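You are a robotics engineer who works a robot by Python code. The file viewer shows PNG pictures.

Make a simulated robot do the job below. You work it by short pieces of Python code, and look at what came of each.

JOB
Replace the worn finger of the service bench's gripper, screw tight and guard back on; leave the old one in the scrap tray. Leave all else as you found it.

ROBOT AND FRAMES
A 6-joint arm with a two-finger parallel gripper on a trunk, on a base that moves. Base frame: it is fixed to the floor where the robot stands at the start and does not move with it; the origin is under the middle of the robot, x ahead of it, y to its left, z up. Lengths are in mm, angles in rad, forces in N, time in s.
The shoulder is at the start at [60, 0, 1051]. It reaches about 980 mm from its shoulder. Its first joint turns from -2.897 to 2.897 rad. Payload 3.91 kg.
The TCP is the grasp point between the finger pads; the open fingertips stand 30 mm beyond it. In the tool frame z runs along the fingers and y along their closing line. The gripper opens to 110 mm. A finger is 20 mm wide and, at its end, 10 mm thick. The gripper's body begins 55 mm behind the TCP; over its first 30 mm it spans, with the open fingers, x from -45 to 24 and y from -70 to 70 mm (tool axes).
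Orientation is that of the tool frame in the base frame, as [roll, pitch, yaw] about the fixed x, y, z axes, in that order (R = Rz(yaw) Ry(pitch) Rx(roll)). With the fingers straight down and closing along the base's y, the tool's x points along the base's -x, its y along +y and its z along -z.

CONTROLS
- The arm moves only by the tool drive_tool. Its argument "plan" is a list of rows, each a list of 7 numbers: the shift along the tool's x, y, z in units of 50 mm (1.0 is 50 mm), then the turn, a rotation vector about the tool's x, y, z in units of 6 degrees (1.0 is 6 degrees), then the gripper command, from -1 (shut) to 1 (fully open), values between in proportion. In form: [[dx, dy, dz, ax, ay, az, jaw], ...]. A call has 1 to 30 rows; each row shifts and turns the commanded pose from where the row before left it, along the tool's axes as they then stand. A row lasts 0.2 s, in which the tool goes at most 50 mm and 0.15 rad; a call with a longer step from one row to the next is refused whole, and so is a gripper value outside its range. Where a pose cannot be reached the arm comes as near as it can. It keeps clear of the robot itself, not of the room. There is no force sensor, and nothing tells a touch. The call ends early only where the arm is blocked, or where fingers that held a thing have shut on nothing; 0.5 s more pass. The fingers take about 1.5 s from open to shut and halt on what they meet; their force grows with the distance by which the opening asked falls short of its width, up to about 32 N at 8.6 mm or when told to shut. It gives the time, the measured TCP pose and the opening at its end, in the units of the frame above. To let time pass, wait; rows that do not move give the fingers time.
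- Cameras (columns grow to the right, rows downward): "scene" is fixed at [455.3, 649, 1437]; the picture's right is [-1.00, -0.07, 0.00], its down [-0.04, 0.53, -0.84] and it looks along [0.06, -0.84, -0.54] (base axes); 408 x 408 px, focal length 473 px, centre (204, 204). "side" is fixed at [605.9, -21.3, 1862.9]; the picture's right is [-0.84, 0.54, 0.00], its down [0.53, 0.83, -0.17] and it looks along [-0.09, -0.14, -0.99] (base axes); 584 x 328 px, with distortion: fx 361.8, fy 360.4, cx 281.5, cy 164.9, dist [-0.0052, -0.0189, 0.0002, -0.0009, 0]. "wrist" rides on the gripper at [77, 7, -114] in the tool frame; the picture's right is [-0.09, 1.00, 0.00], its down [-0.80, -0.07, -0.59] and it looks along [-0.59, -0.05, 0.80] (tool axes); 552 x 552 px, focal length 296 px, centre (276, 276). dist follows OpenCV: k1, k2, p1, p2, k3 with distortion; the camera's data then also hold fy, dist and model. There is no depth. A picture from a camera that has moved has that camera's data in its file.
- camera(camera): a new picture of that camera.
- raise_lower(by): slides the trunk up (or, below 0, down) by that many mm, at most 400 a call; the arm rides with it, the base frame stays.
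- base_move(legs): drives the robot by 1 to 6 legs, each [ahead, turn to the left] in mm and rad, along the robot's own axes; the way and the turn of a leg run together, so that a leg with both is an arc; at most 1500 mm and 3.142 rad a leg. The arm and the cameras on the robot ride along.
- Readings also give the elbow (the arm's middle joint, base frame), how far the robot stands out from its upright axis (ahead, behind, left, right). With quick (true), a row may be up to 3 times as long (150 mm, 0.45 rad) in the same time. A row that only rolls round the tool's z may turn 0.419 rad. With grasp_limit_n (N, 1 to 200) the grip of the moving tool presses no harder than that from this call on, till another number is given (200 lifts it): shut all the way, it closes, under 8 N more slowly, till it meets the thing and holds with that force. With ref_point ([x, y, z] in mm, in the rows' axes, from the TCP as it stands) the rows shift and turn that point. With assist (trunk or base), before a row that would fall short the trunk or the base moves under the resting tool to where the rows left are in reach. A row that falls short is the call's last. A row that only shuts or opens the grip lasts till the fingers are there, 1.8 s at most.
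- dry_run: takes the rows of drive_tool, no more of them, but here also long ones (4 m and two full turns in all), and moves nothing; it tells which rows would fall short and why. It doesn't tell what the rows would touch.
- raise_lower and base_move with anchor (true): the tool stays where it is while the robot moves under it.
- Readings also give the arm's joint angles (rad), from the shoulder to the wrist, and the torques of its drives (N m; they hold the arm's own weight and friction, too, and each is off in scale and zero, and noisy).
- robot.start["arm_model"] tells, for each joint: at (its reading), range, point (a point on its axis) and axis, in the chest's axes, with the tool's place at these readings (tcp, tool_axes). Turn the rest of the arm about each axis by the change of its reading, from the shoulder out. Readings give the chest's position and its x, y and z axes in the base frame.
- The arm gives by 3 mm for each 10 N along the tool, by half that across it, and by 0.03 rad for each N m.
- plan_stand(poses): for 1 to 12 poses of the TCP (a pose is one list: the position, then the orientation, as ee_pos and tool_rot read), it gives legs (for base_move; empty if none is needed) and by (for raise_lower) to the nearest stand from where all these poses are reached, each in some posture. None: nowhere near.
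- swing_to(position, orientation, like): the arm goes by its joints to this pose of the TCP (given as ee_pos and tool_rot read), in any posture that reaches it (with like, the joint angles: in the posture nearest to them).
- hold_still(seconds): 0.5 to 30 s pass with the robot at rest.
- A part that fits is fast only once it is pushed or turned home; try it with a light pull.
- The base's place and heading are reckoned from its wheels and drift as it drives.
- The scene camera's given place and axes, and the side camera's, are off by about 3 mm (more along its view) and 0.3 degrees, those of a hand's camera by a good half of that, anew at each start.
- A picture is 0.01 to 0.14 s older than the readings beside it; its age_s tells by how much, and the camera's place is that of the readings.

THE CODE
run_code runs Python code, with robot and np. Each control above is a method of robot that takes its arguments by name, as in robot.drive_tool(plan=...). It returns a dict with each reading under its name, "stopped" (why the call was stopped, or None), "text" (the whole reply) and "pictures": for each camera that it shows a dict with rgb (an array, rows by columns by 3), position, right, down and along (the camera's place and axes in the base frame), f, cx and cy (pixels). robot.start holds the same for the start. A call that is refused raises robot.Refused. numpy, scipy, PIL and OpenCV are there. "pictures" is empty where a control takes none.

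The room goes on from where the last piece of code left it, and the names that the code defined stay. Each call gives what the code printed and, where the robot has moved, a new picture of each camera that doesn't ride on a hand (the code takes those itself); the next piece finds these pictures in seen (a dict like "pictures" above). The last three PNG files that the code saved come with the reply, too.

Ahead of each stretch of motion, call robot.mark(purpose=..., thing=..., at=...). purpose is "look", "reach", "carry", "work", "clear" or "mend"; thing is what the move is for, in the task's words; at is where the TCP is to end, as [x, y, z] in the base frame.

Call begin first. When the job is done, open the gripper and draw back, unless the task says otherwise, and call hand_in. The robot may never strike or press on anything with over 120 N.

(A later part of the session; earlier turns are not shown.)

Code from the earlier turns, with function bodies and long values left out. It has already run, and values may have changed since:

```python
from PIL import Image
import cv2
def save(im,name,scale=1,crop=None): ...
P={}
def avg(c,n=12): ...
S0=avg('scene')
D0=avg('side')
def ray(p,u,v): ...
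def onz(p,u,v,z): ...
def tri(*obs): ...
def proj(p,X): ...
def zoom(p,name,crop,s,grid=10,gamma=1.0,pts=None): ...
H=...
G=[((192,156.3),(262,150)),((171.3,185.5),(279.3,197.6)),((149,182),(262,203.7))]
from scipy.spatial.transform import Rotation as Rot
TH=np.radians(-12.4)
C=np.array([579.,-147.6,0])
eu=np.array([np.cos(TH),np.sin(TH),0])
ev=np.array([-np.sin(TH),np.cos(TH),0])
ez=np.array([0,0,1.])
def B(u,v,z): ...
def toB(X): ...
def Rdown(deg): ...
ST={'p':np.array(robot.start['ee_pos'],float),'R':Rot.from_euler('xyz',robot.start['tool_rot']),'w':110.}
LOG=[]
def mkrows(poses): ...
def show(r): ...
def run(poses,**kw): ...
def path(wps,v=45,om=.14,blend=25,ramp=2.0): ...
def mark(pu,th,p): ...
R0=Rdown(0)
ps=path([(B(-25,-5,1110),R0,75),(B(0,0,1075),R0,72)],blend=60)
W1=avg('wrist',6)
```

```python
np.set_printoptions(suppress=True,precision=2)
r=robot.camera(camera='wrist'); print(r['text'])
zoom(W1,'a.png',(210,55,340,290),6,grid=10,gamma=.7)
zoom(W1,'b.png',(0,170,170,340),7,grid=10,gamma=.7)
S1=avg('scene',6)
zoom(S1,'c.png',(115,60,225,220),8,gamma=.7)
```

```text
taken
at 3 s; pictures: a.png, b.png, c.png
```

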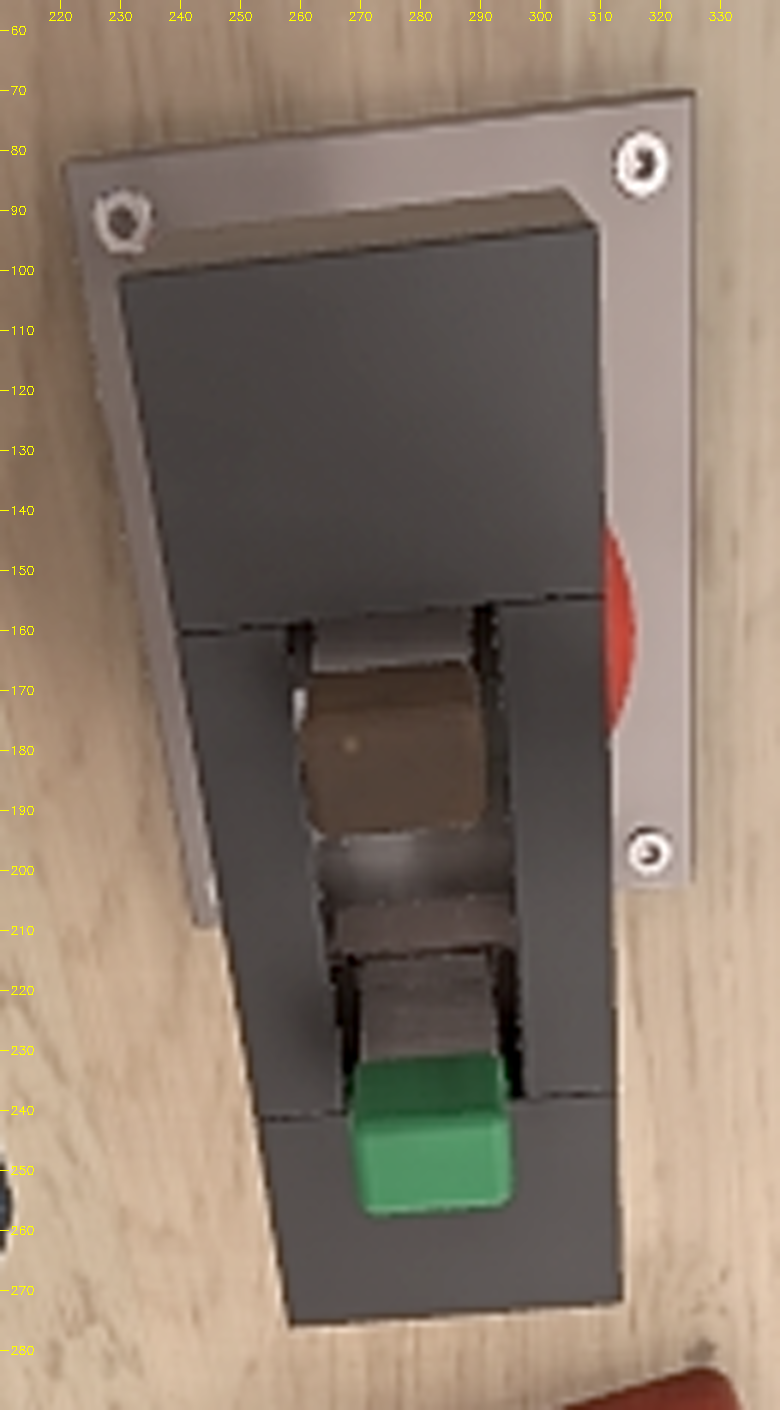

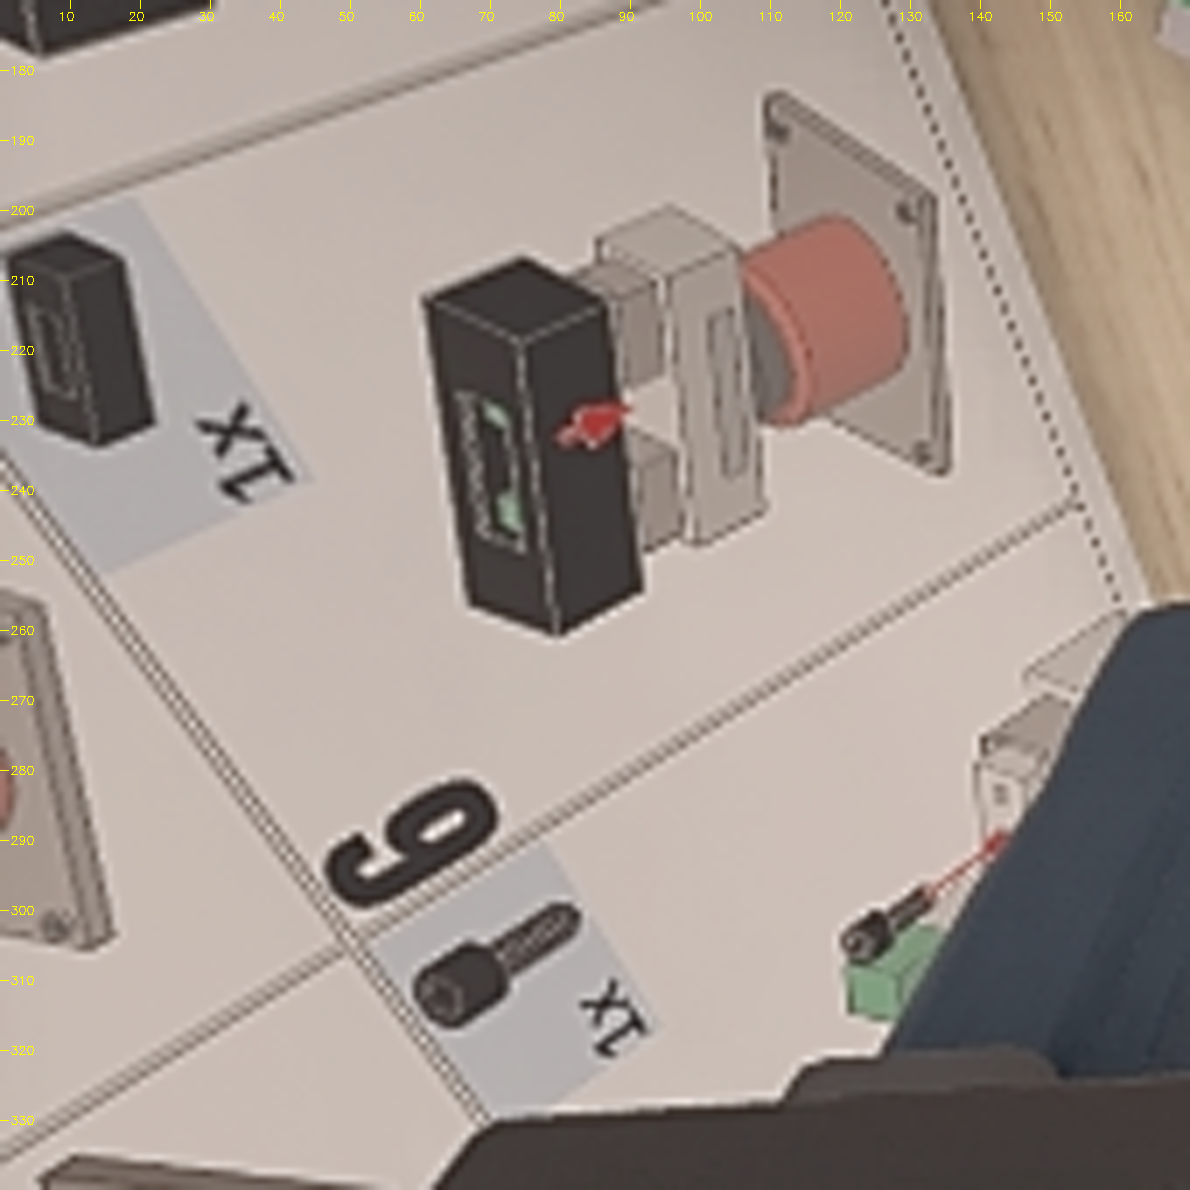

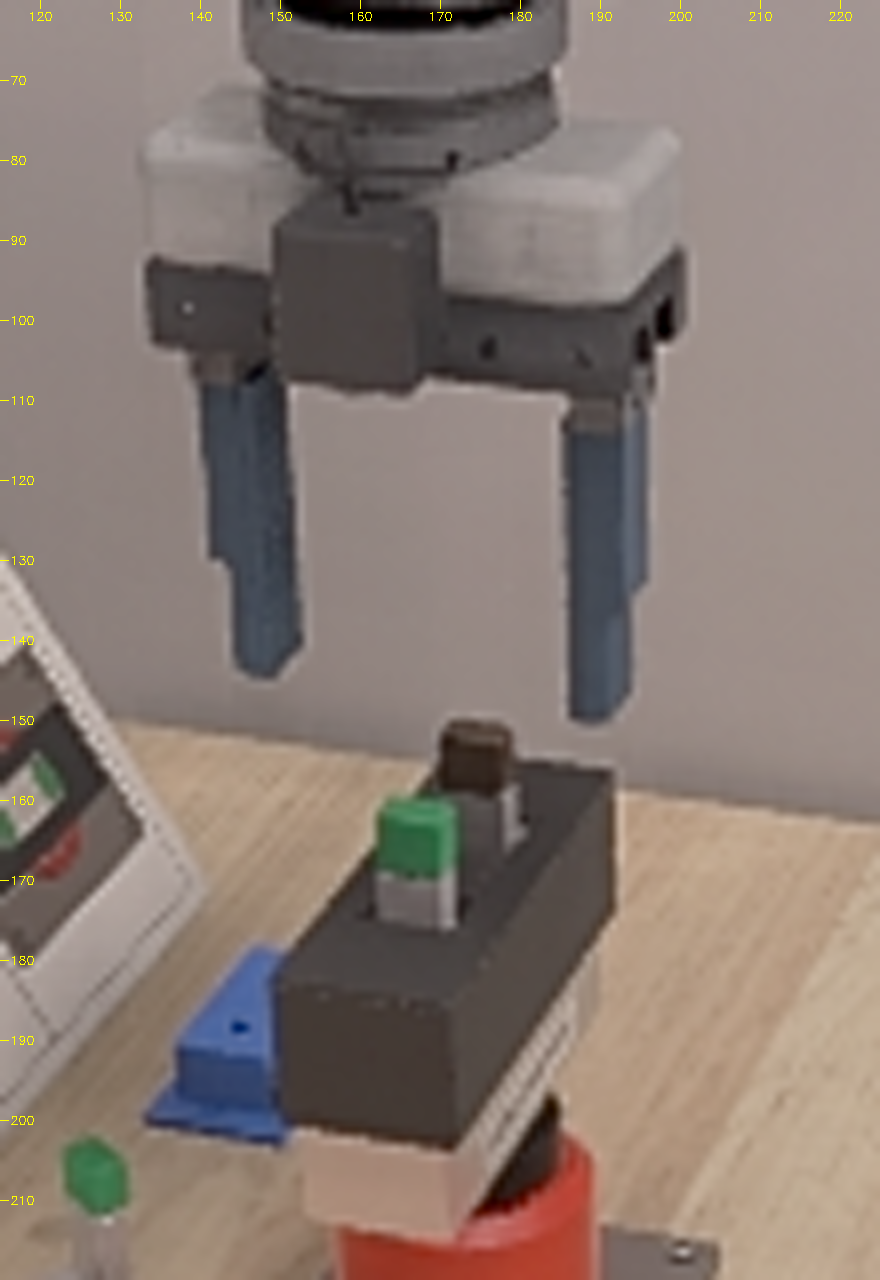

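```python
print({k:v for k,v in r.items() if k!='pictures'})
print(toB(W1['position']),W1['right'],W1['down'],W1['along'])
gw=[(229.8,101.3),(309.5,92.5),(313.6,272),(258,276.3)]
for z in (1005,1007,1009):
    X=np.array([toB(onz(W1,*g,z)) for g in gw]);print(z,X.tolist(),X.mean(0))
print([toB(onz(W1,*g,1007)) for g in [(258,159),(292.5,155.5),(297,238),(267,240.3)]])
print('guard',[toB(tri((S0,*s),(D0,*d),(W1,*w))[0]) for (s,d),w in zip(G,gw[1:])],[tri((S0,*s),(D0,*d),(W1,*w))[1] for (s,d),w in zip(G,gw[1:])])
print('bolts',[toB(onz(W1,*g,867)) for g in [(230.3,92),(317,82.3),(318.2,197)]])
print('plate',[toB(onz(W1,*g,865)) for g in [(220.5,82.3),(325.5,71),(325.5,202.5),(242.3,209.5)]])
print([toB(x) for x in [[527.9,-195,866.7],[551.6,-85.1,868.6],[630.4,-103.1,867.9]]])
print('bottom of guard',[proj(S0,B(-21.7,61.3,z)) for z in (1007,970,965)])
```

```text
{'stopped': None, 'text': 'taken', 'taken': ''}
[  -6.55  -78.23 1191.3 ] [-0.95  0.3  -0.  ] [0.24 0.77 0.59] [ 0.18  0.56 -0.81]
1005 [[20.71, -61.65, 1005.0], [-22.61, -61.74, 1005.0], [-22.72, 57.13, 1005.0], [20.63, 57.33, 1005.0]] [  -1.     -2.23 1005.  ]
1007 [[20.42, -61.83, 1007.0], [-22.44, -61.91, 1007.0], [-22.54, 55.67, 1007.0], [20.34, 55.87, 1007.0]] [  -1.05   -3.05 1007.  ]
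1009 [[20.13, -62.01, 1009.0], [-22.27, -62.09, 1009.0], [-22.37, 54.22, 1009.0], [20.05, 54.42, 1009.0]] [  -1.12   -3.86 1009.  ]
[array([   9.13,  -30.74, 1007.  ]), array([ -11.56,  -30.84, 1007.  ]), array([ -11.4 ,   25.03, 1007.  ]), array([   9.9 ,   24.94, 1007.  ])]
guard [array([ -21.99,  -61.56, 1006.8 ]), array([ -21.79,   59.51, 1004.8 ]), array([  21.66,   59.34, 1004.9 ])] [[1.1, 1.7, 0.6], [1.8, 3.1, 2.1], [1.7, 2.8, 1.8]]
bolts [array([ 39.06, -56.74, 867.  ]), array([-41.57, -56.88, 867.  ]), array([-41.74,  52.83, 867.  ])]
plate [array([ 46.96, -64.98, 865.  ]), array([-49.54, -64.65, 865.  ]), array([-50.3 ,  61.04, 865.  ]), array([ 46.9 ,  60.77, 865.  ])]
[array([-39.73, -57.27, 866.7 ]), array([-40.18,  55.16, 868.6 ]), array([ 40.65,  54.5 , 867.9 ])]
bottom of guard [array([[170.3, 185.7]]), array([[171.07, 203.03]]), array([[171.17, 205.31]])]
at 3 s; pictures: none, as the robot has not moved
```

```python
r=robot.hold_still(seconds=.5); show(r); print(r['text']); print(LOG[-1]['text'])
p=robot.camera(camera='wrist')['pictures']['wrist']
R=Rot.from_euler('xyz',r['tool_rot']); print(toB(p['position']),R.inv().apply(p['position']-r['ee_pos']))
```

```text
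t 3.7 stopped None uvz [   0.29    0.06 1078.2 ] cmd [   0.    0. 1075.] roterr deg [0.15 0.12 0.39] w 71.8
   q [0.278, 0.393, 0.0, 1.616, -0.002, 1.129, -1.627] tau [-0.14, -18.2, 0.21, -8.85, 0.0, 0.06, 0.01]
time_s: 3.7
ee_pos: [579.3, -147.6, 1078.2]
tool_rot: [-3.139, -0.002, -1.794]
width: 71.8
joint angles: [0.278, 0.393, 0.0, 1.616, -0.002, 1.129, -1.627]
joint torques: [-0.14, -18.2, 0.21, -8.85, 0.0, 0.06, 0.01]
elbow: [240.6, -51.0, 1408.0]
trunk travel left (down, up): [-476.0, 134.0]
robot x, y, heading: [1.9, -2.6, 0.001]
stands out: [639.0, 260.0, 263.0, 263.0]
chest position: [-0.3, 0.5, 1050.4]
chest axes: [[1.0, -0.0001, -0.0001], [0.0001, 1.0, 0.0], [0.0001, 0.0, 1.0]]
time_s: 3.1
ee_pos: [580.8, -148.6, 1079.2]
tool_rot: [-3.139, -0.002, -1.79]
width: 71.8
joint angles: [0.278, 0.394, 0.0, 1.613, -0.002, 1.131, -1.627]
joint torques: [0.36, -18.51, 0.15, -8.52, 0.1, -0.07, -0.03]
elbow: [240.6, -52.2, 1403.1]
joints allow a turn about the tool's z of: [4.538, -1.222]
trunk travel left (down, up): [-476.0, 134.0]
robot x, y, heading: [1.9, -2.6, 0.001]
stands out: [640.0, 260.0, 263.0, 263.0]
chest position: [-0.3, 0.5, 1050.4]
chest axes: [[1.0, -0.0001, -0.0002], [0.0001, 1.0, 0.0001], [0.0002, -0.0001, 1.0]]
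[  -7.2   -77.15 1191.7 ] [  77.49    6.68 -113.36]
at 4 s; pictures: scene, side
```

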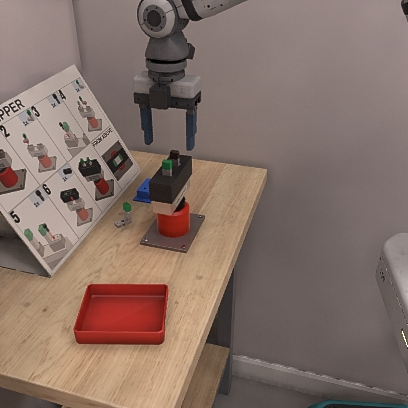

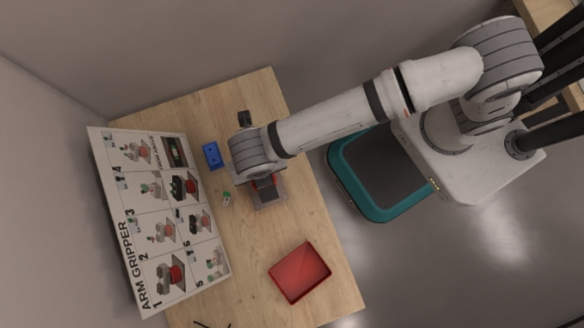

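```python
ST['p']=B(.8,-.4,1078.2); ST['R']=R0*Rot.from_rotvec(np.radians([.12,.1,.2]))
GP=B(-.7,-1.9,1007)
mark('reach','guard',GP)
ps=path([(GP,R0,60)],v=25); ps.append((GP,R0,0))
r=run(ps)
W2=avg('wrist',4); zoom(W2,'a.png',(0,0,552,400),2,grid=50,gamma=.7)
```

```text
t 6.0 stopped None uvz [   0.4    -1.35 1004.2 ] cmd [  -0.7   -1.9 1007. ] roterr deg [ 0.03 -0.17  0.04] w 44.2
   q [0.281, 0.466, 0.0, 1.712, 0.003, 0.962, -1.641] tau [-0.12, -18.17, 0.14, -8.43, 0.14, 0.09, 0.01]
at 6 s; pictures: scene, side, a.png
```

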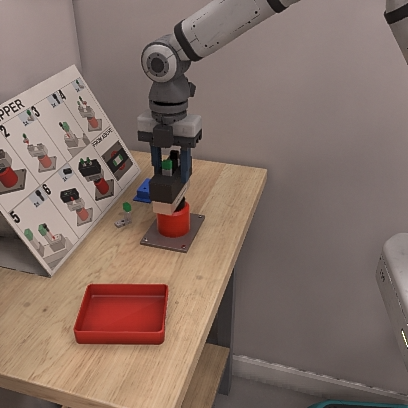

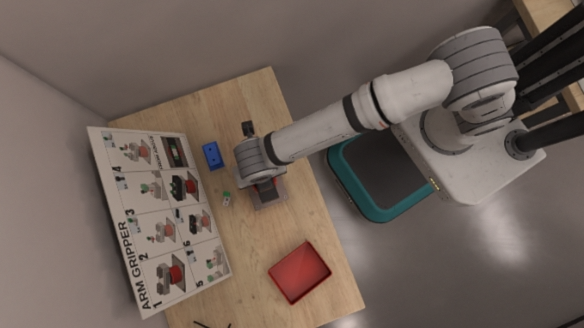

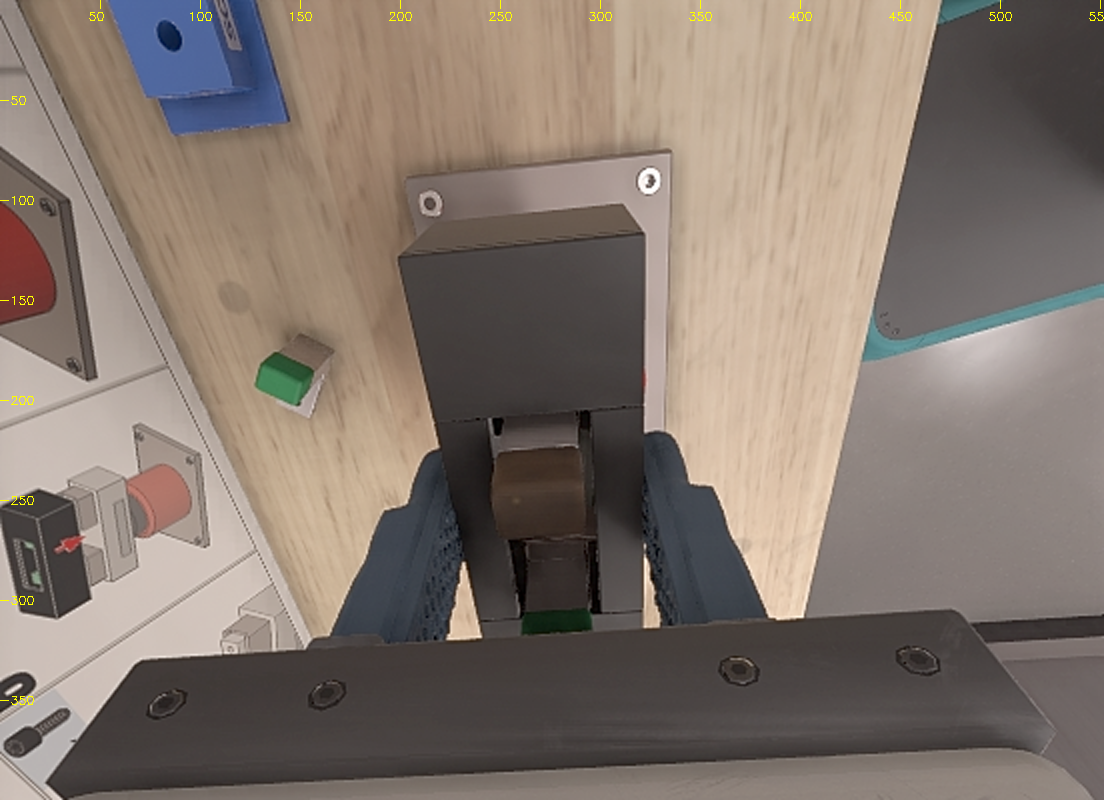

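```python
print(toB(W2['position']))
ST['p']=B(-.5,-1.6,1004.5); GP=ST['p'].copy()
T=GP+ez*88
mark('work','guard',T)
r=run(path([(T,R0,0)],v=20,ramp=3))
W3=avg('wrist',4); zoom(W3,'a.png',(0,0,552,400),2,grid=50,gamma=.7)
print(toB(W3['position']))
S3=avg('scene',8); zoom(S3,'b.png',(125,100,215,220),10,gamma=.7)
```

```text
[  -7.15  -78.77 1118.5 ]
t 7.9 stopped None uvz [  -1.4    -2.97 1092.2 ] cmd [  -0.5   -1.6 1092.5] roterr deg [ 0.03 -0.17  0.04] w 44.2
   q [0.281, 0.38, 0.0, 1.593, 0.003, 1.169, -1.639] tau [-0.63, -18.67, 0.06, -9.49, 0.02, 0.08, 0.03]
[  -6.57  -79.57 1205.8 ]
at 8 s; pictures: scene, side, a.png, b.png
```

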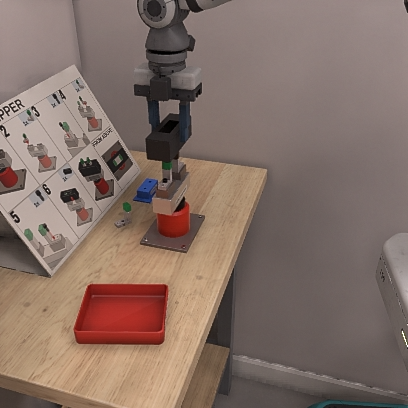

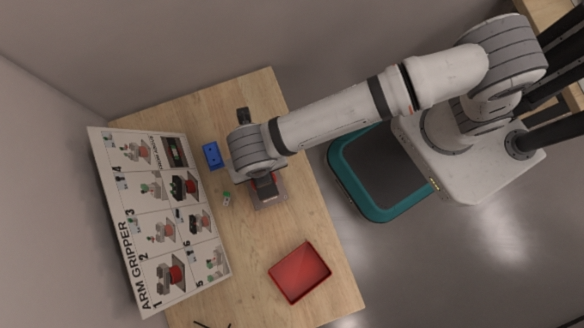

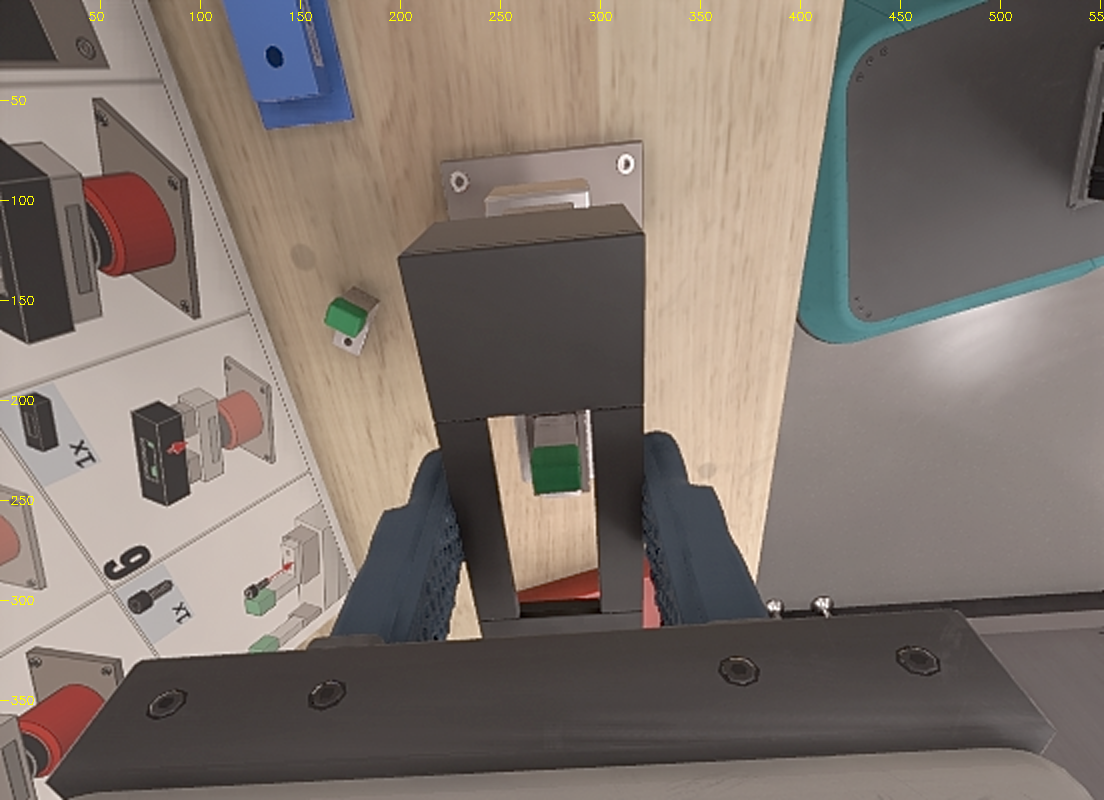

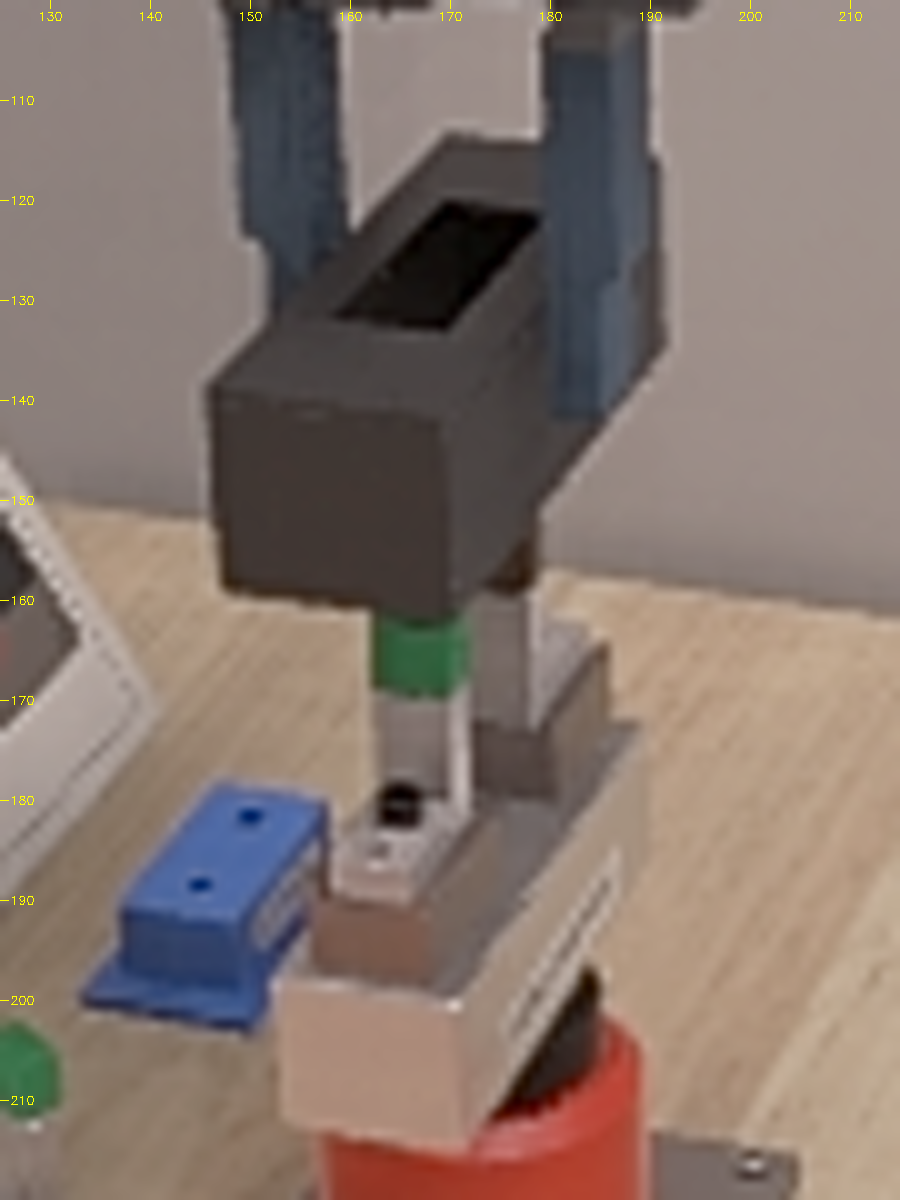

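```python
def onplane(p,u,v,P0,n):
    o,d=ray(p,u,v); return o+d*((P0-o)@n)/(d@n)
for z in (1003,1005): print([toB(onz(W2,*g,z)) for g in [(199.5,129),(321.8,116.5)]])
print([toB(onplane(W2,*g,B(0,-61.5,0),ev)) for g in [(219,111.5),(311.5,102)]])
print('knot',tri((W2,117,148.3),(W1,149.8,131.5),(S0,121.5,213.3),(D0,216.2,191)))
print('plate corner',tri((W2,335.3,75.8),(W1,325.5,71),(S0,205,215.5),(D0,273,156)))
print(proj(S3,[B(-23,58,z) for z in (1093,1056,1053,1050)]))
zoom(W2,'a.png',(190,65,345,225),7,gamma=.7)
```

```text
[array([  21.81,  -60.33, 1003.  ]), array([ -21.42,  -60.59, 1003.  ])]
[array([  21.31,  -60.65, 1005.  ]), array([ -21.17,  -60.91, 1005.  ])]
[array([ 19.43, -61.5 , 972.1 ]), array([-20.93, -61.5 , 970.73])]
knot (array([ 701.4, -204. ,  858.6]), [1.8, 2.6, 1.9, 3.8])
plate corner (array([ 517.9, -200.3,  866.7]), [1.0, 1.0, 1.3, 1.5])
[[169.76 141.44]
 [170.58 160.74]
 [170.65 162.27]
 [170.71 163.78]]
at 8 s; pictures: a.png
```

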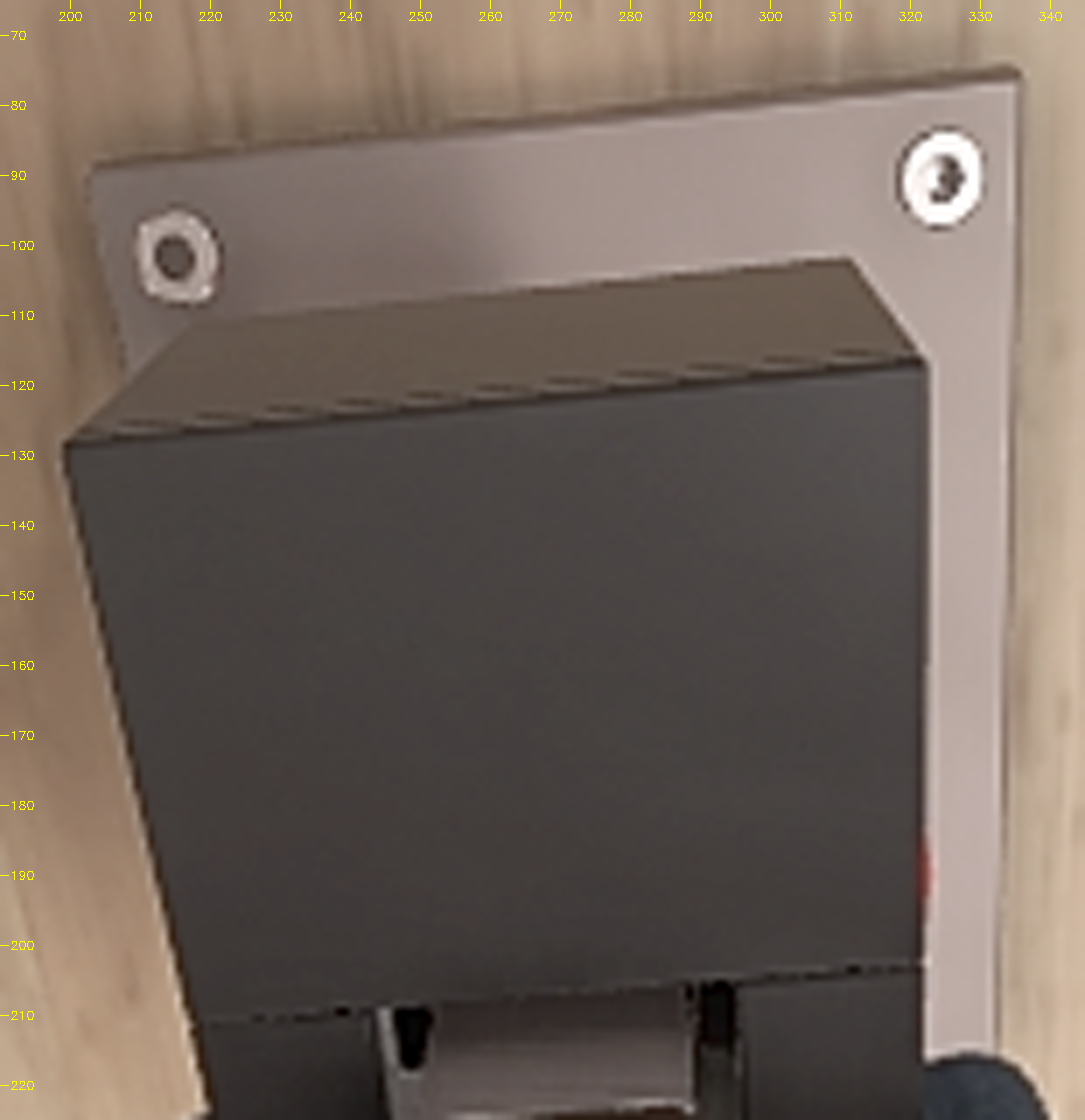

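```python
GD=B(-45,-160,896.8)
ps=path([(B(-45,-160,1085),R0,0),(GD+ez*12,R0,0)],v=45,blend=55)
ps+= [(GD+ez*5,R0,0),(GD+ez*1.5,R0,0),(GD,R0,0)]
print(robot.dry_run(plan=mkrows(ps))['text'])
mark('carry','guard',GD)
r=run(ps)
W4=avg('wrist',4); zoom(W4,'a.png',(0,0,552,400),2,grid=50,gamma=.7)
print(toB(W4['position']))
D4=avg('side',10); zoom(D4,'b.png',(190,100,320,220),9,gamma=.7)
```

```text
every row is in reach
t 10.8 stopped None uvz [ -45.18 -159.62  896.7 ] cmd [ -45.  -160.   896.8] roterr deg [ 0.03 -0.17  0.04] w 44.2
   q [0.59, 0.607, 0.0, 1.82, 0.005, 0.714, -1.95] tau [0.15, -20.55, 0.19, -6.68, 0.0, -0.03, -0.04]
[ -51.14 -236.81 1010.7 ]
at 11 s; pictures: scene, side, a.png, b.png
```

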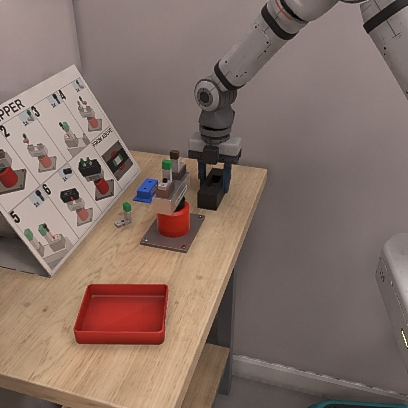

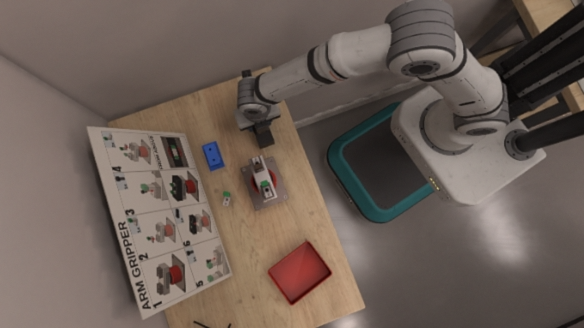

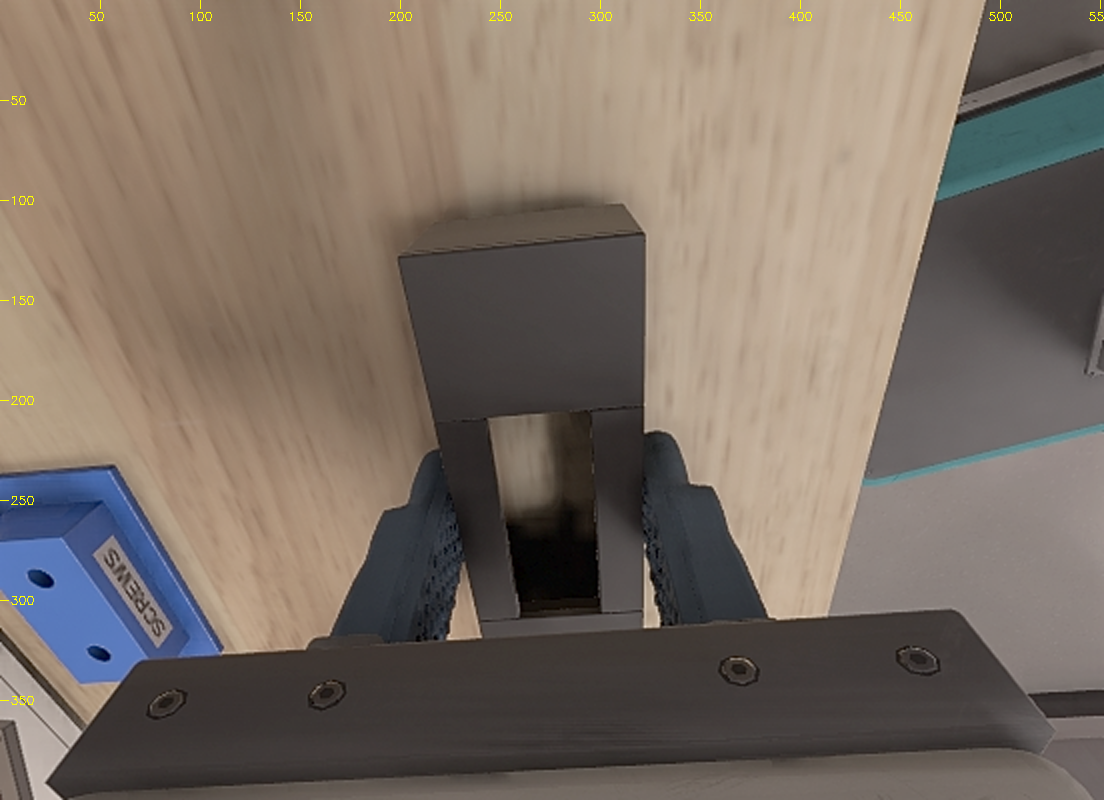

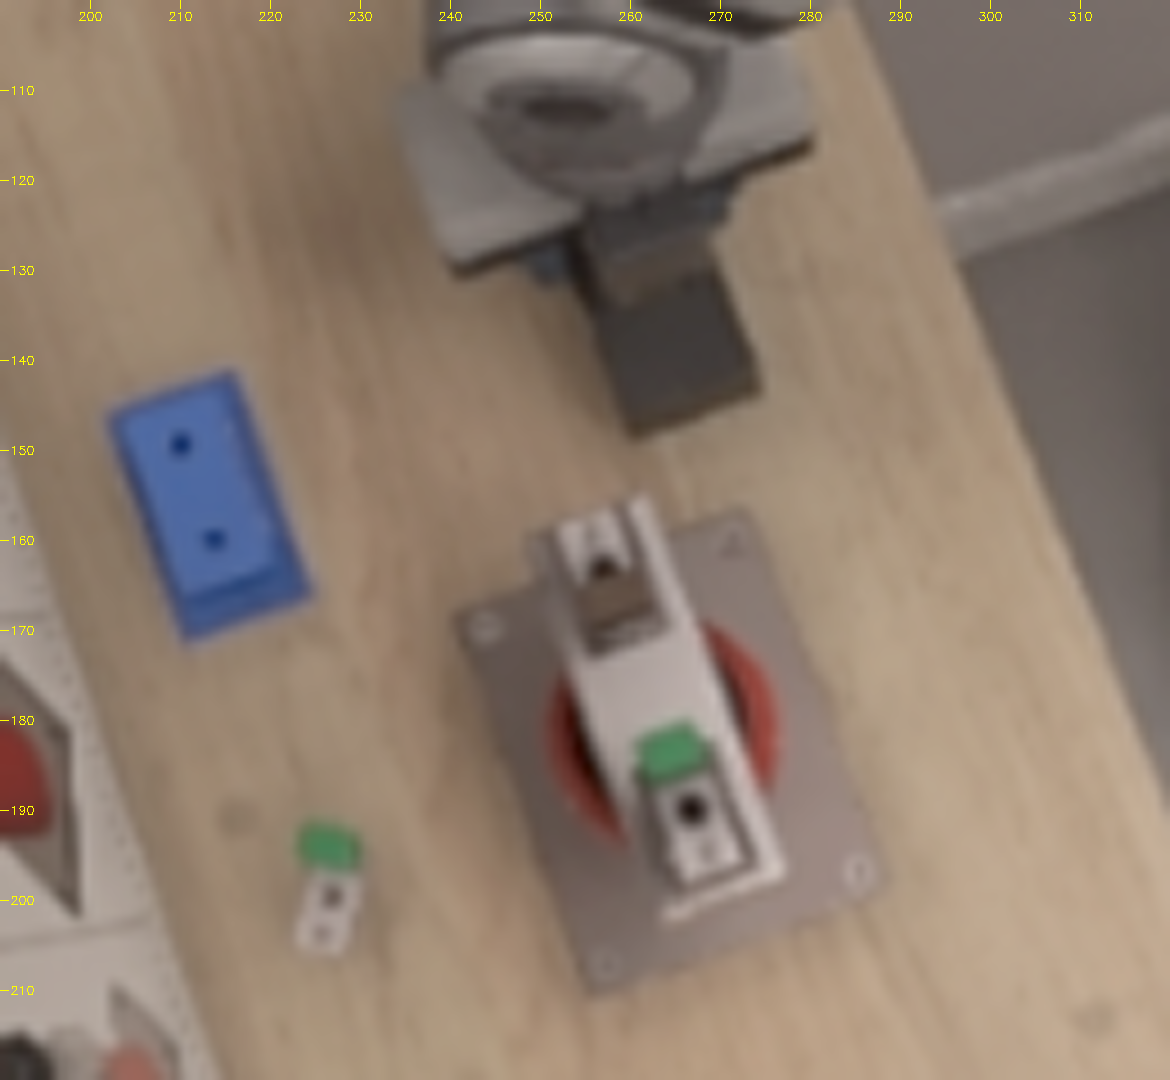

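```python
mark('clear','guard',GD+ez*120)
T=B(0,-35,1078)
r=run([(GD,R0,62)])
W5=avg('wrist',4)
mark('reach','screw of the worn finger',T)
ps=path([(GD+ez*75,R0,62),(B(-35,-135,1085),R0,55),(T,R0,45)],v=45,blend=50)
r=run(ps)
W6=avg('wrist',10); zoom(W6,'a.png',(0,0,552,400),2,grid=50,gamma=.7)
zoom(W6,'b.png',(225,110,335,290),7,gamma=.6)
Image.fromarray(np.hstack([W4['rgb'][80:330,170:370],W5['rgb'][80:330,170:370]])).resize((1200,750)).save('c.png')
print(toB(W6['position']))
```

```text
t 11.5 stopped None uvz [ -45.3  -159.55  896.7 ] cmd [ -45.  -160.   896.8] roterr deg [ 0.03 -0.17  0.04] w 61.9
   q [0.59, 0.609, 0.0, 1.82, 0.003, 0.714, -1.95] tau [-0.11, -20.29, 0.2, -6.79, 0.02, 0.05, 0.01]
t 13.9 stopped None uvz [   1.15  -35.48 1078.7 ] cmd [   0.  -35. 1078.] roterr deg [-0.09  0.17 -0.07] w 45.9
   q [0.342, 0.401, 0.0, 1.6, -0.002, 1.141, -1.698] tau [0.34, -18.64, 0.24, -8.59, 0.12, -0.08, -0.05]
[  -7.1  -111.63 1193.5 ]
at 14 s; pictures: scene, side, a.png, b.png, c.png
```

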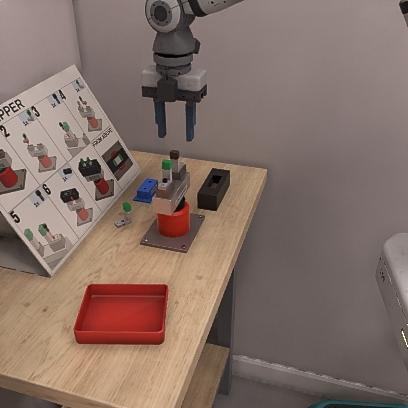

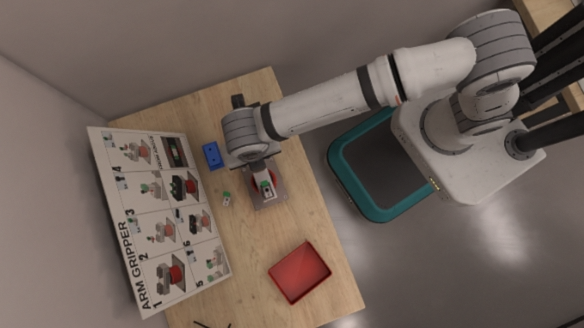

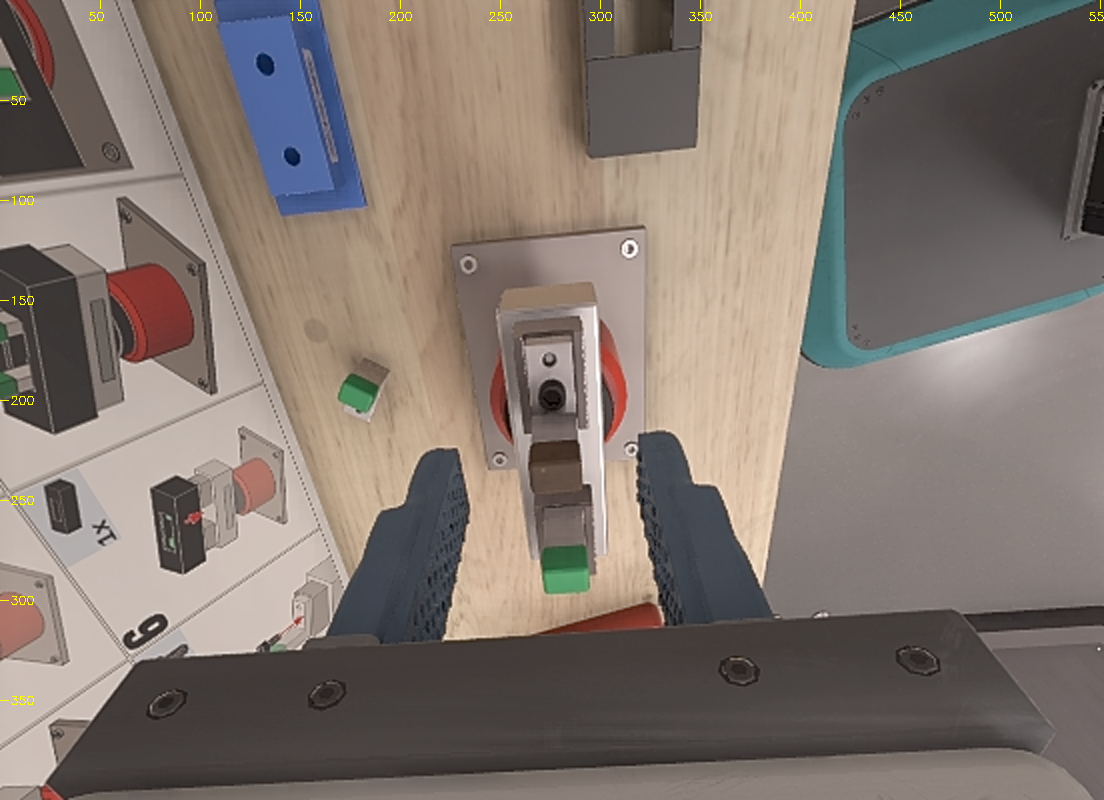

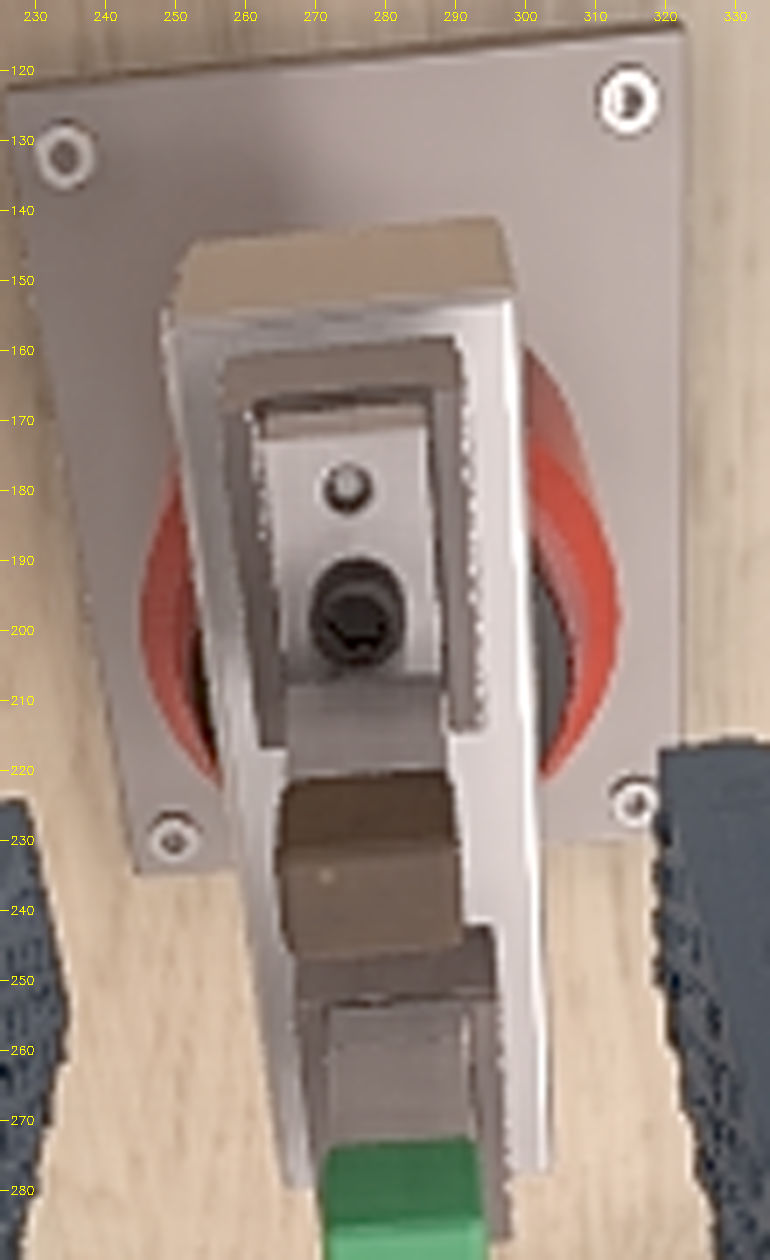

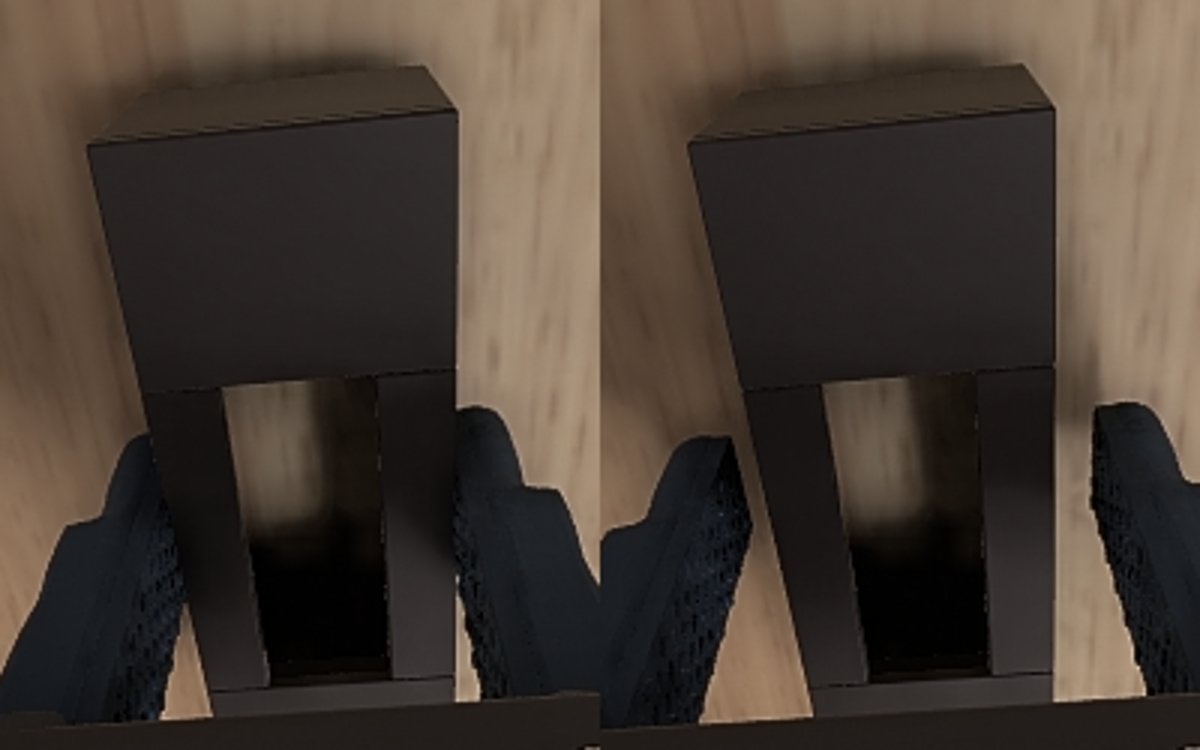

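```python
D6=avg('side',10);S6=avg('scene',10)
zoom(D6,'a.png',(440,0,584,140),8,gamma=.6)
zoom(W6,'b.png',(255,160,300,220),20,gamma=.45,grid=5)
zoom(P['wrist'],'c.png',(220,140,552,380),4,gamma=.6,grid=20)
```

```text
at 14 s; pictures: a.png, b.png, c.png
```

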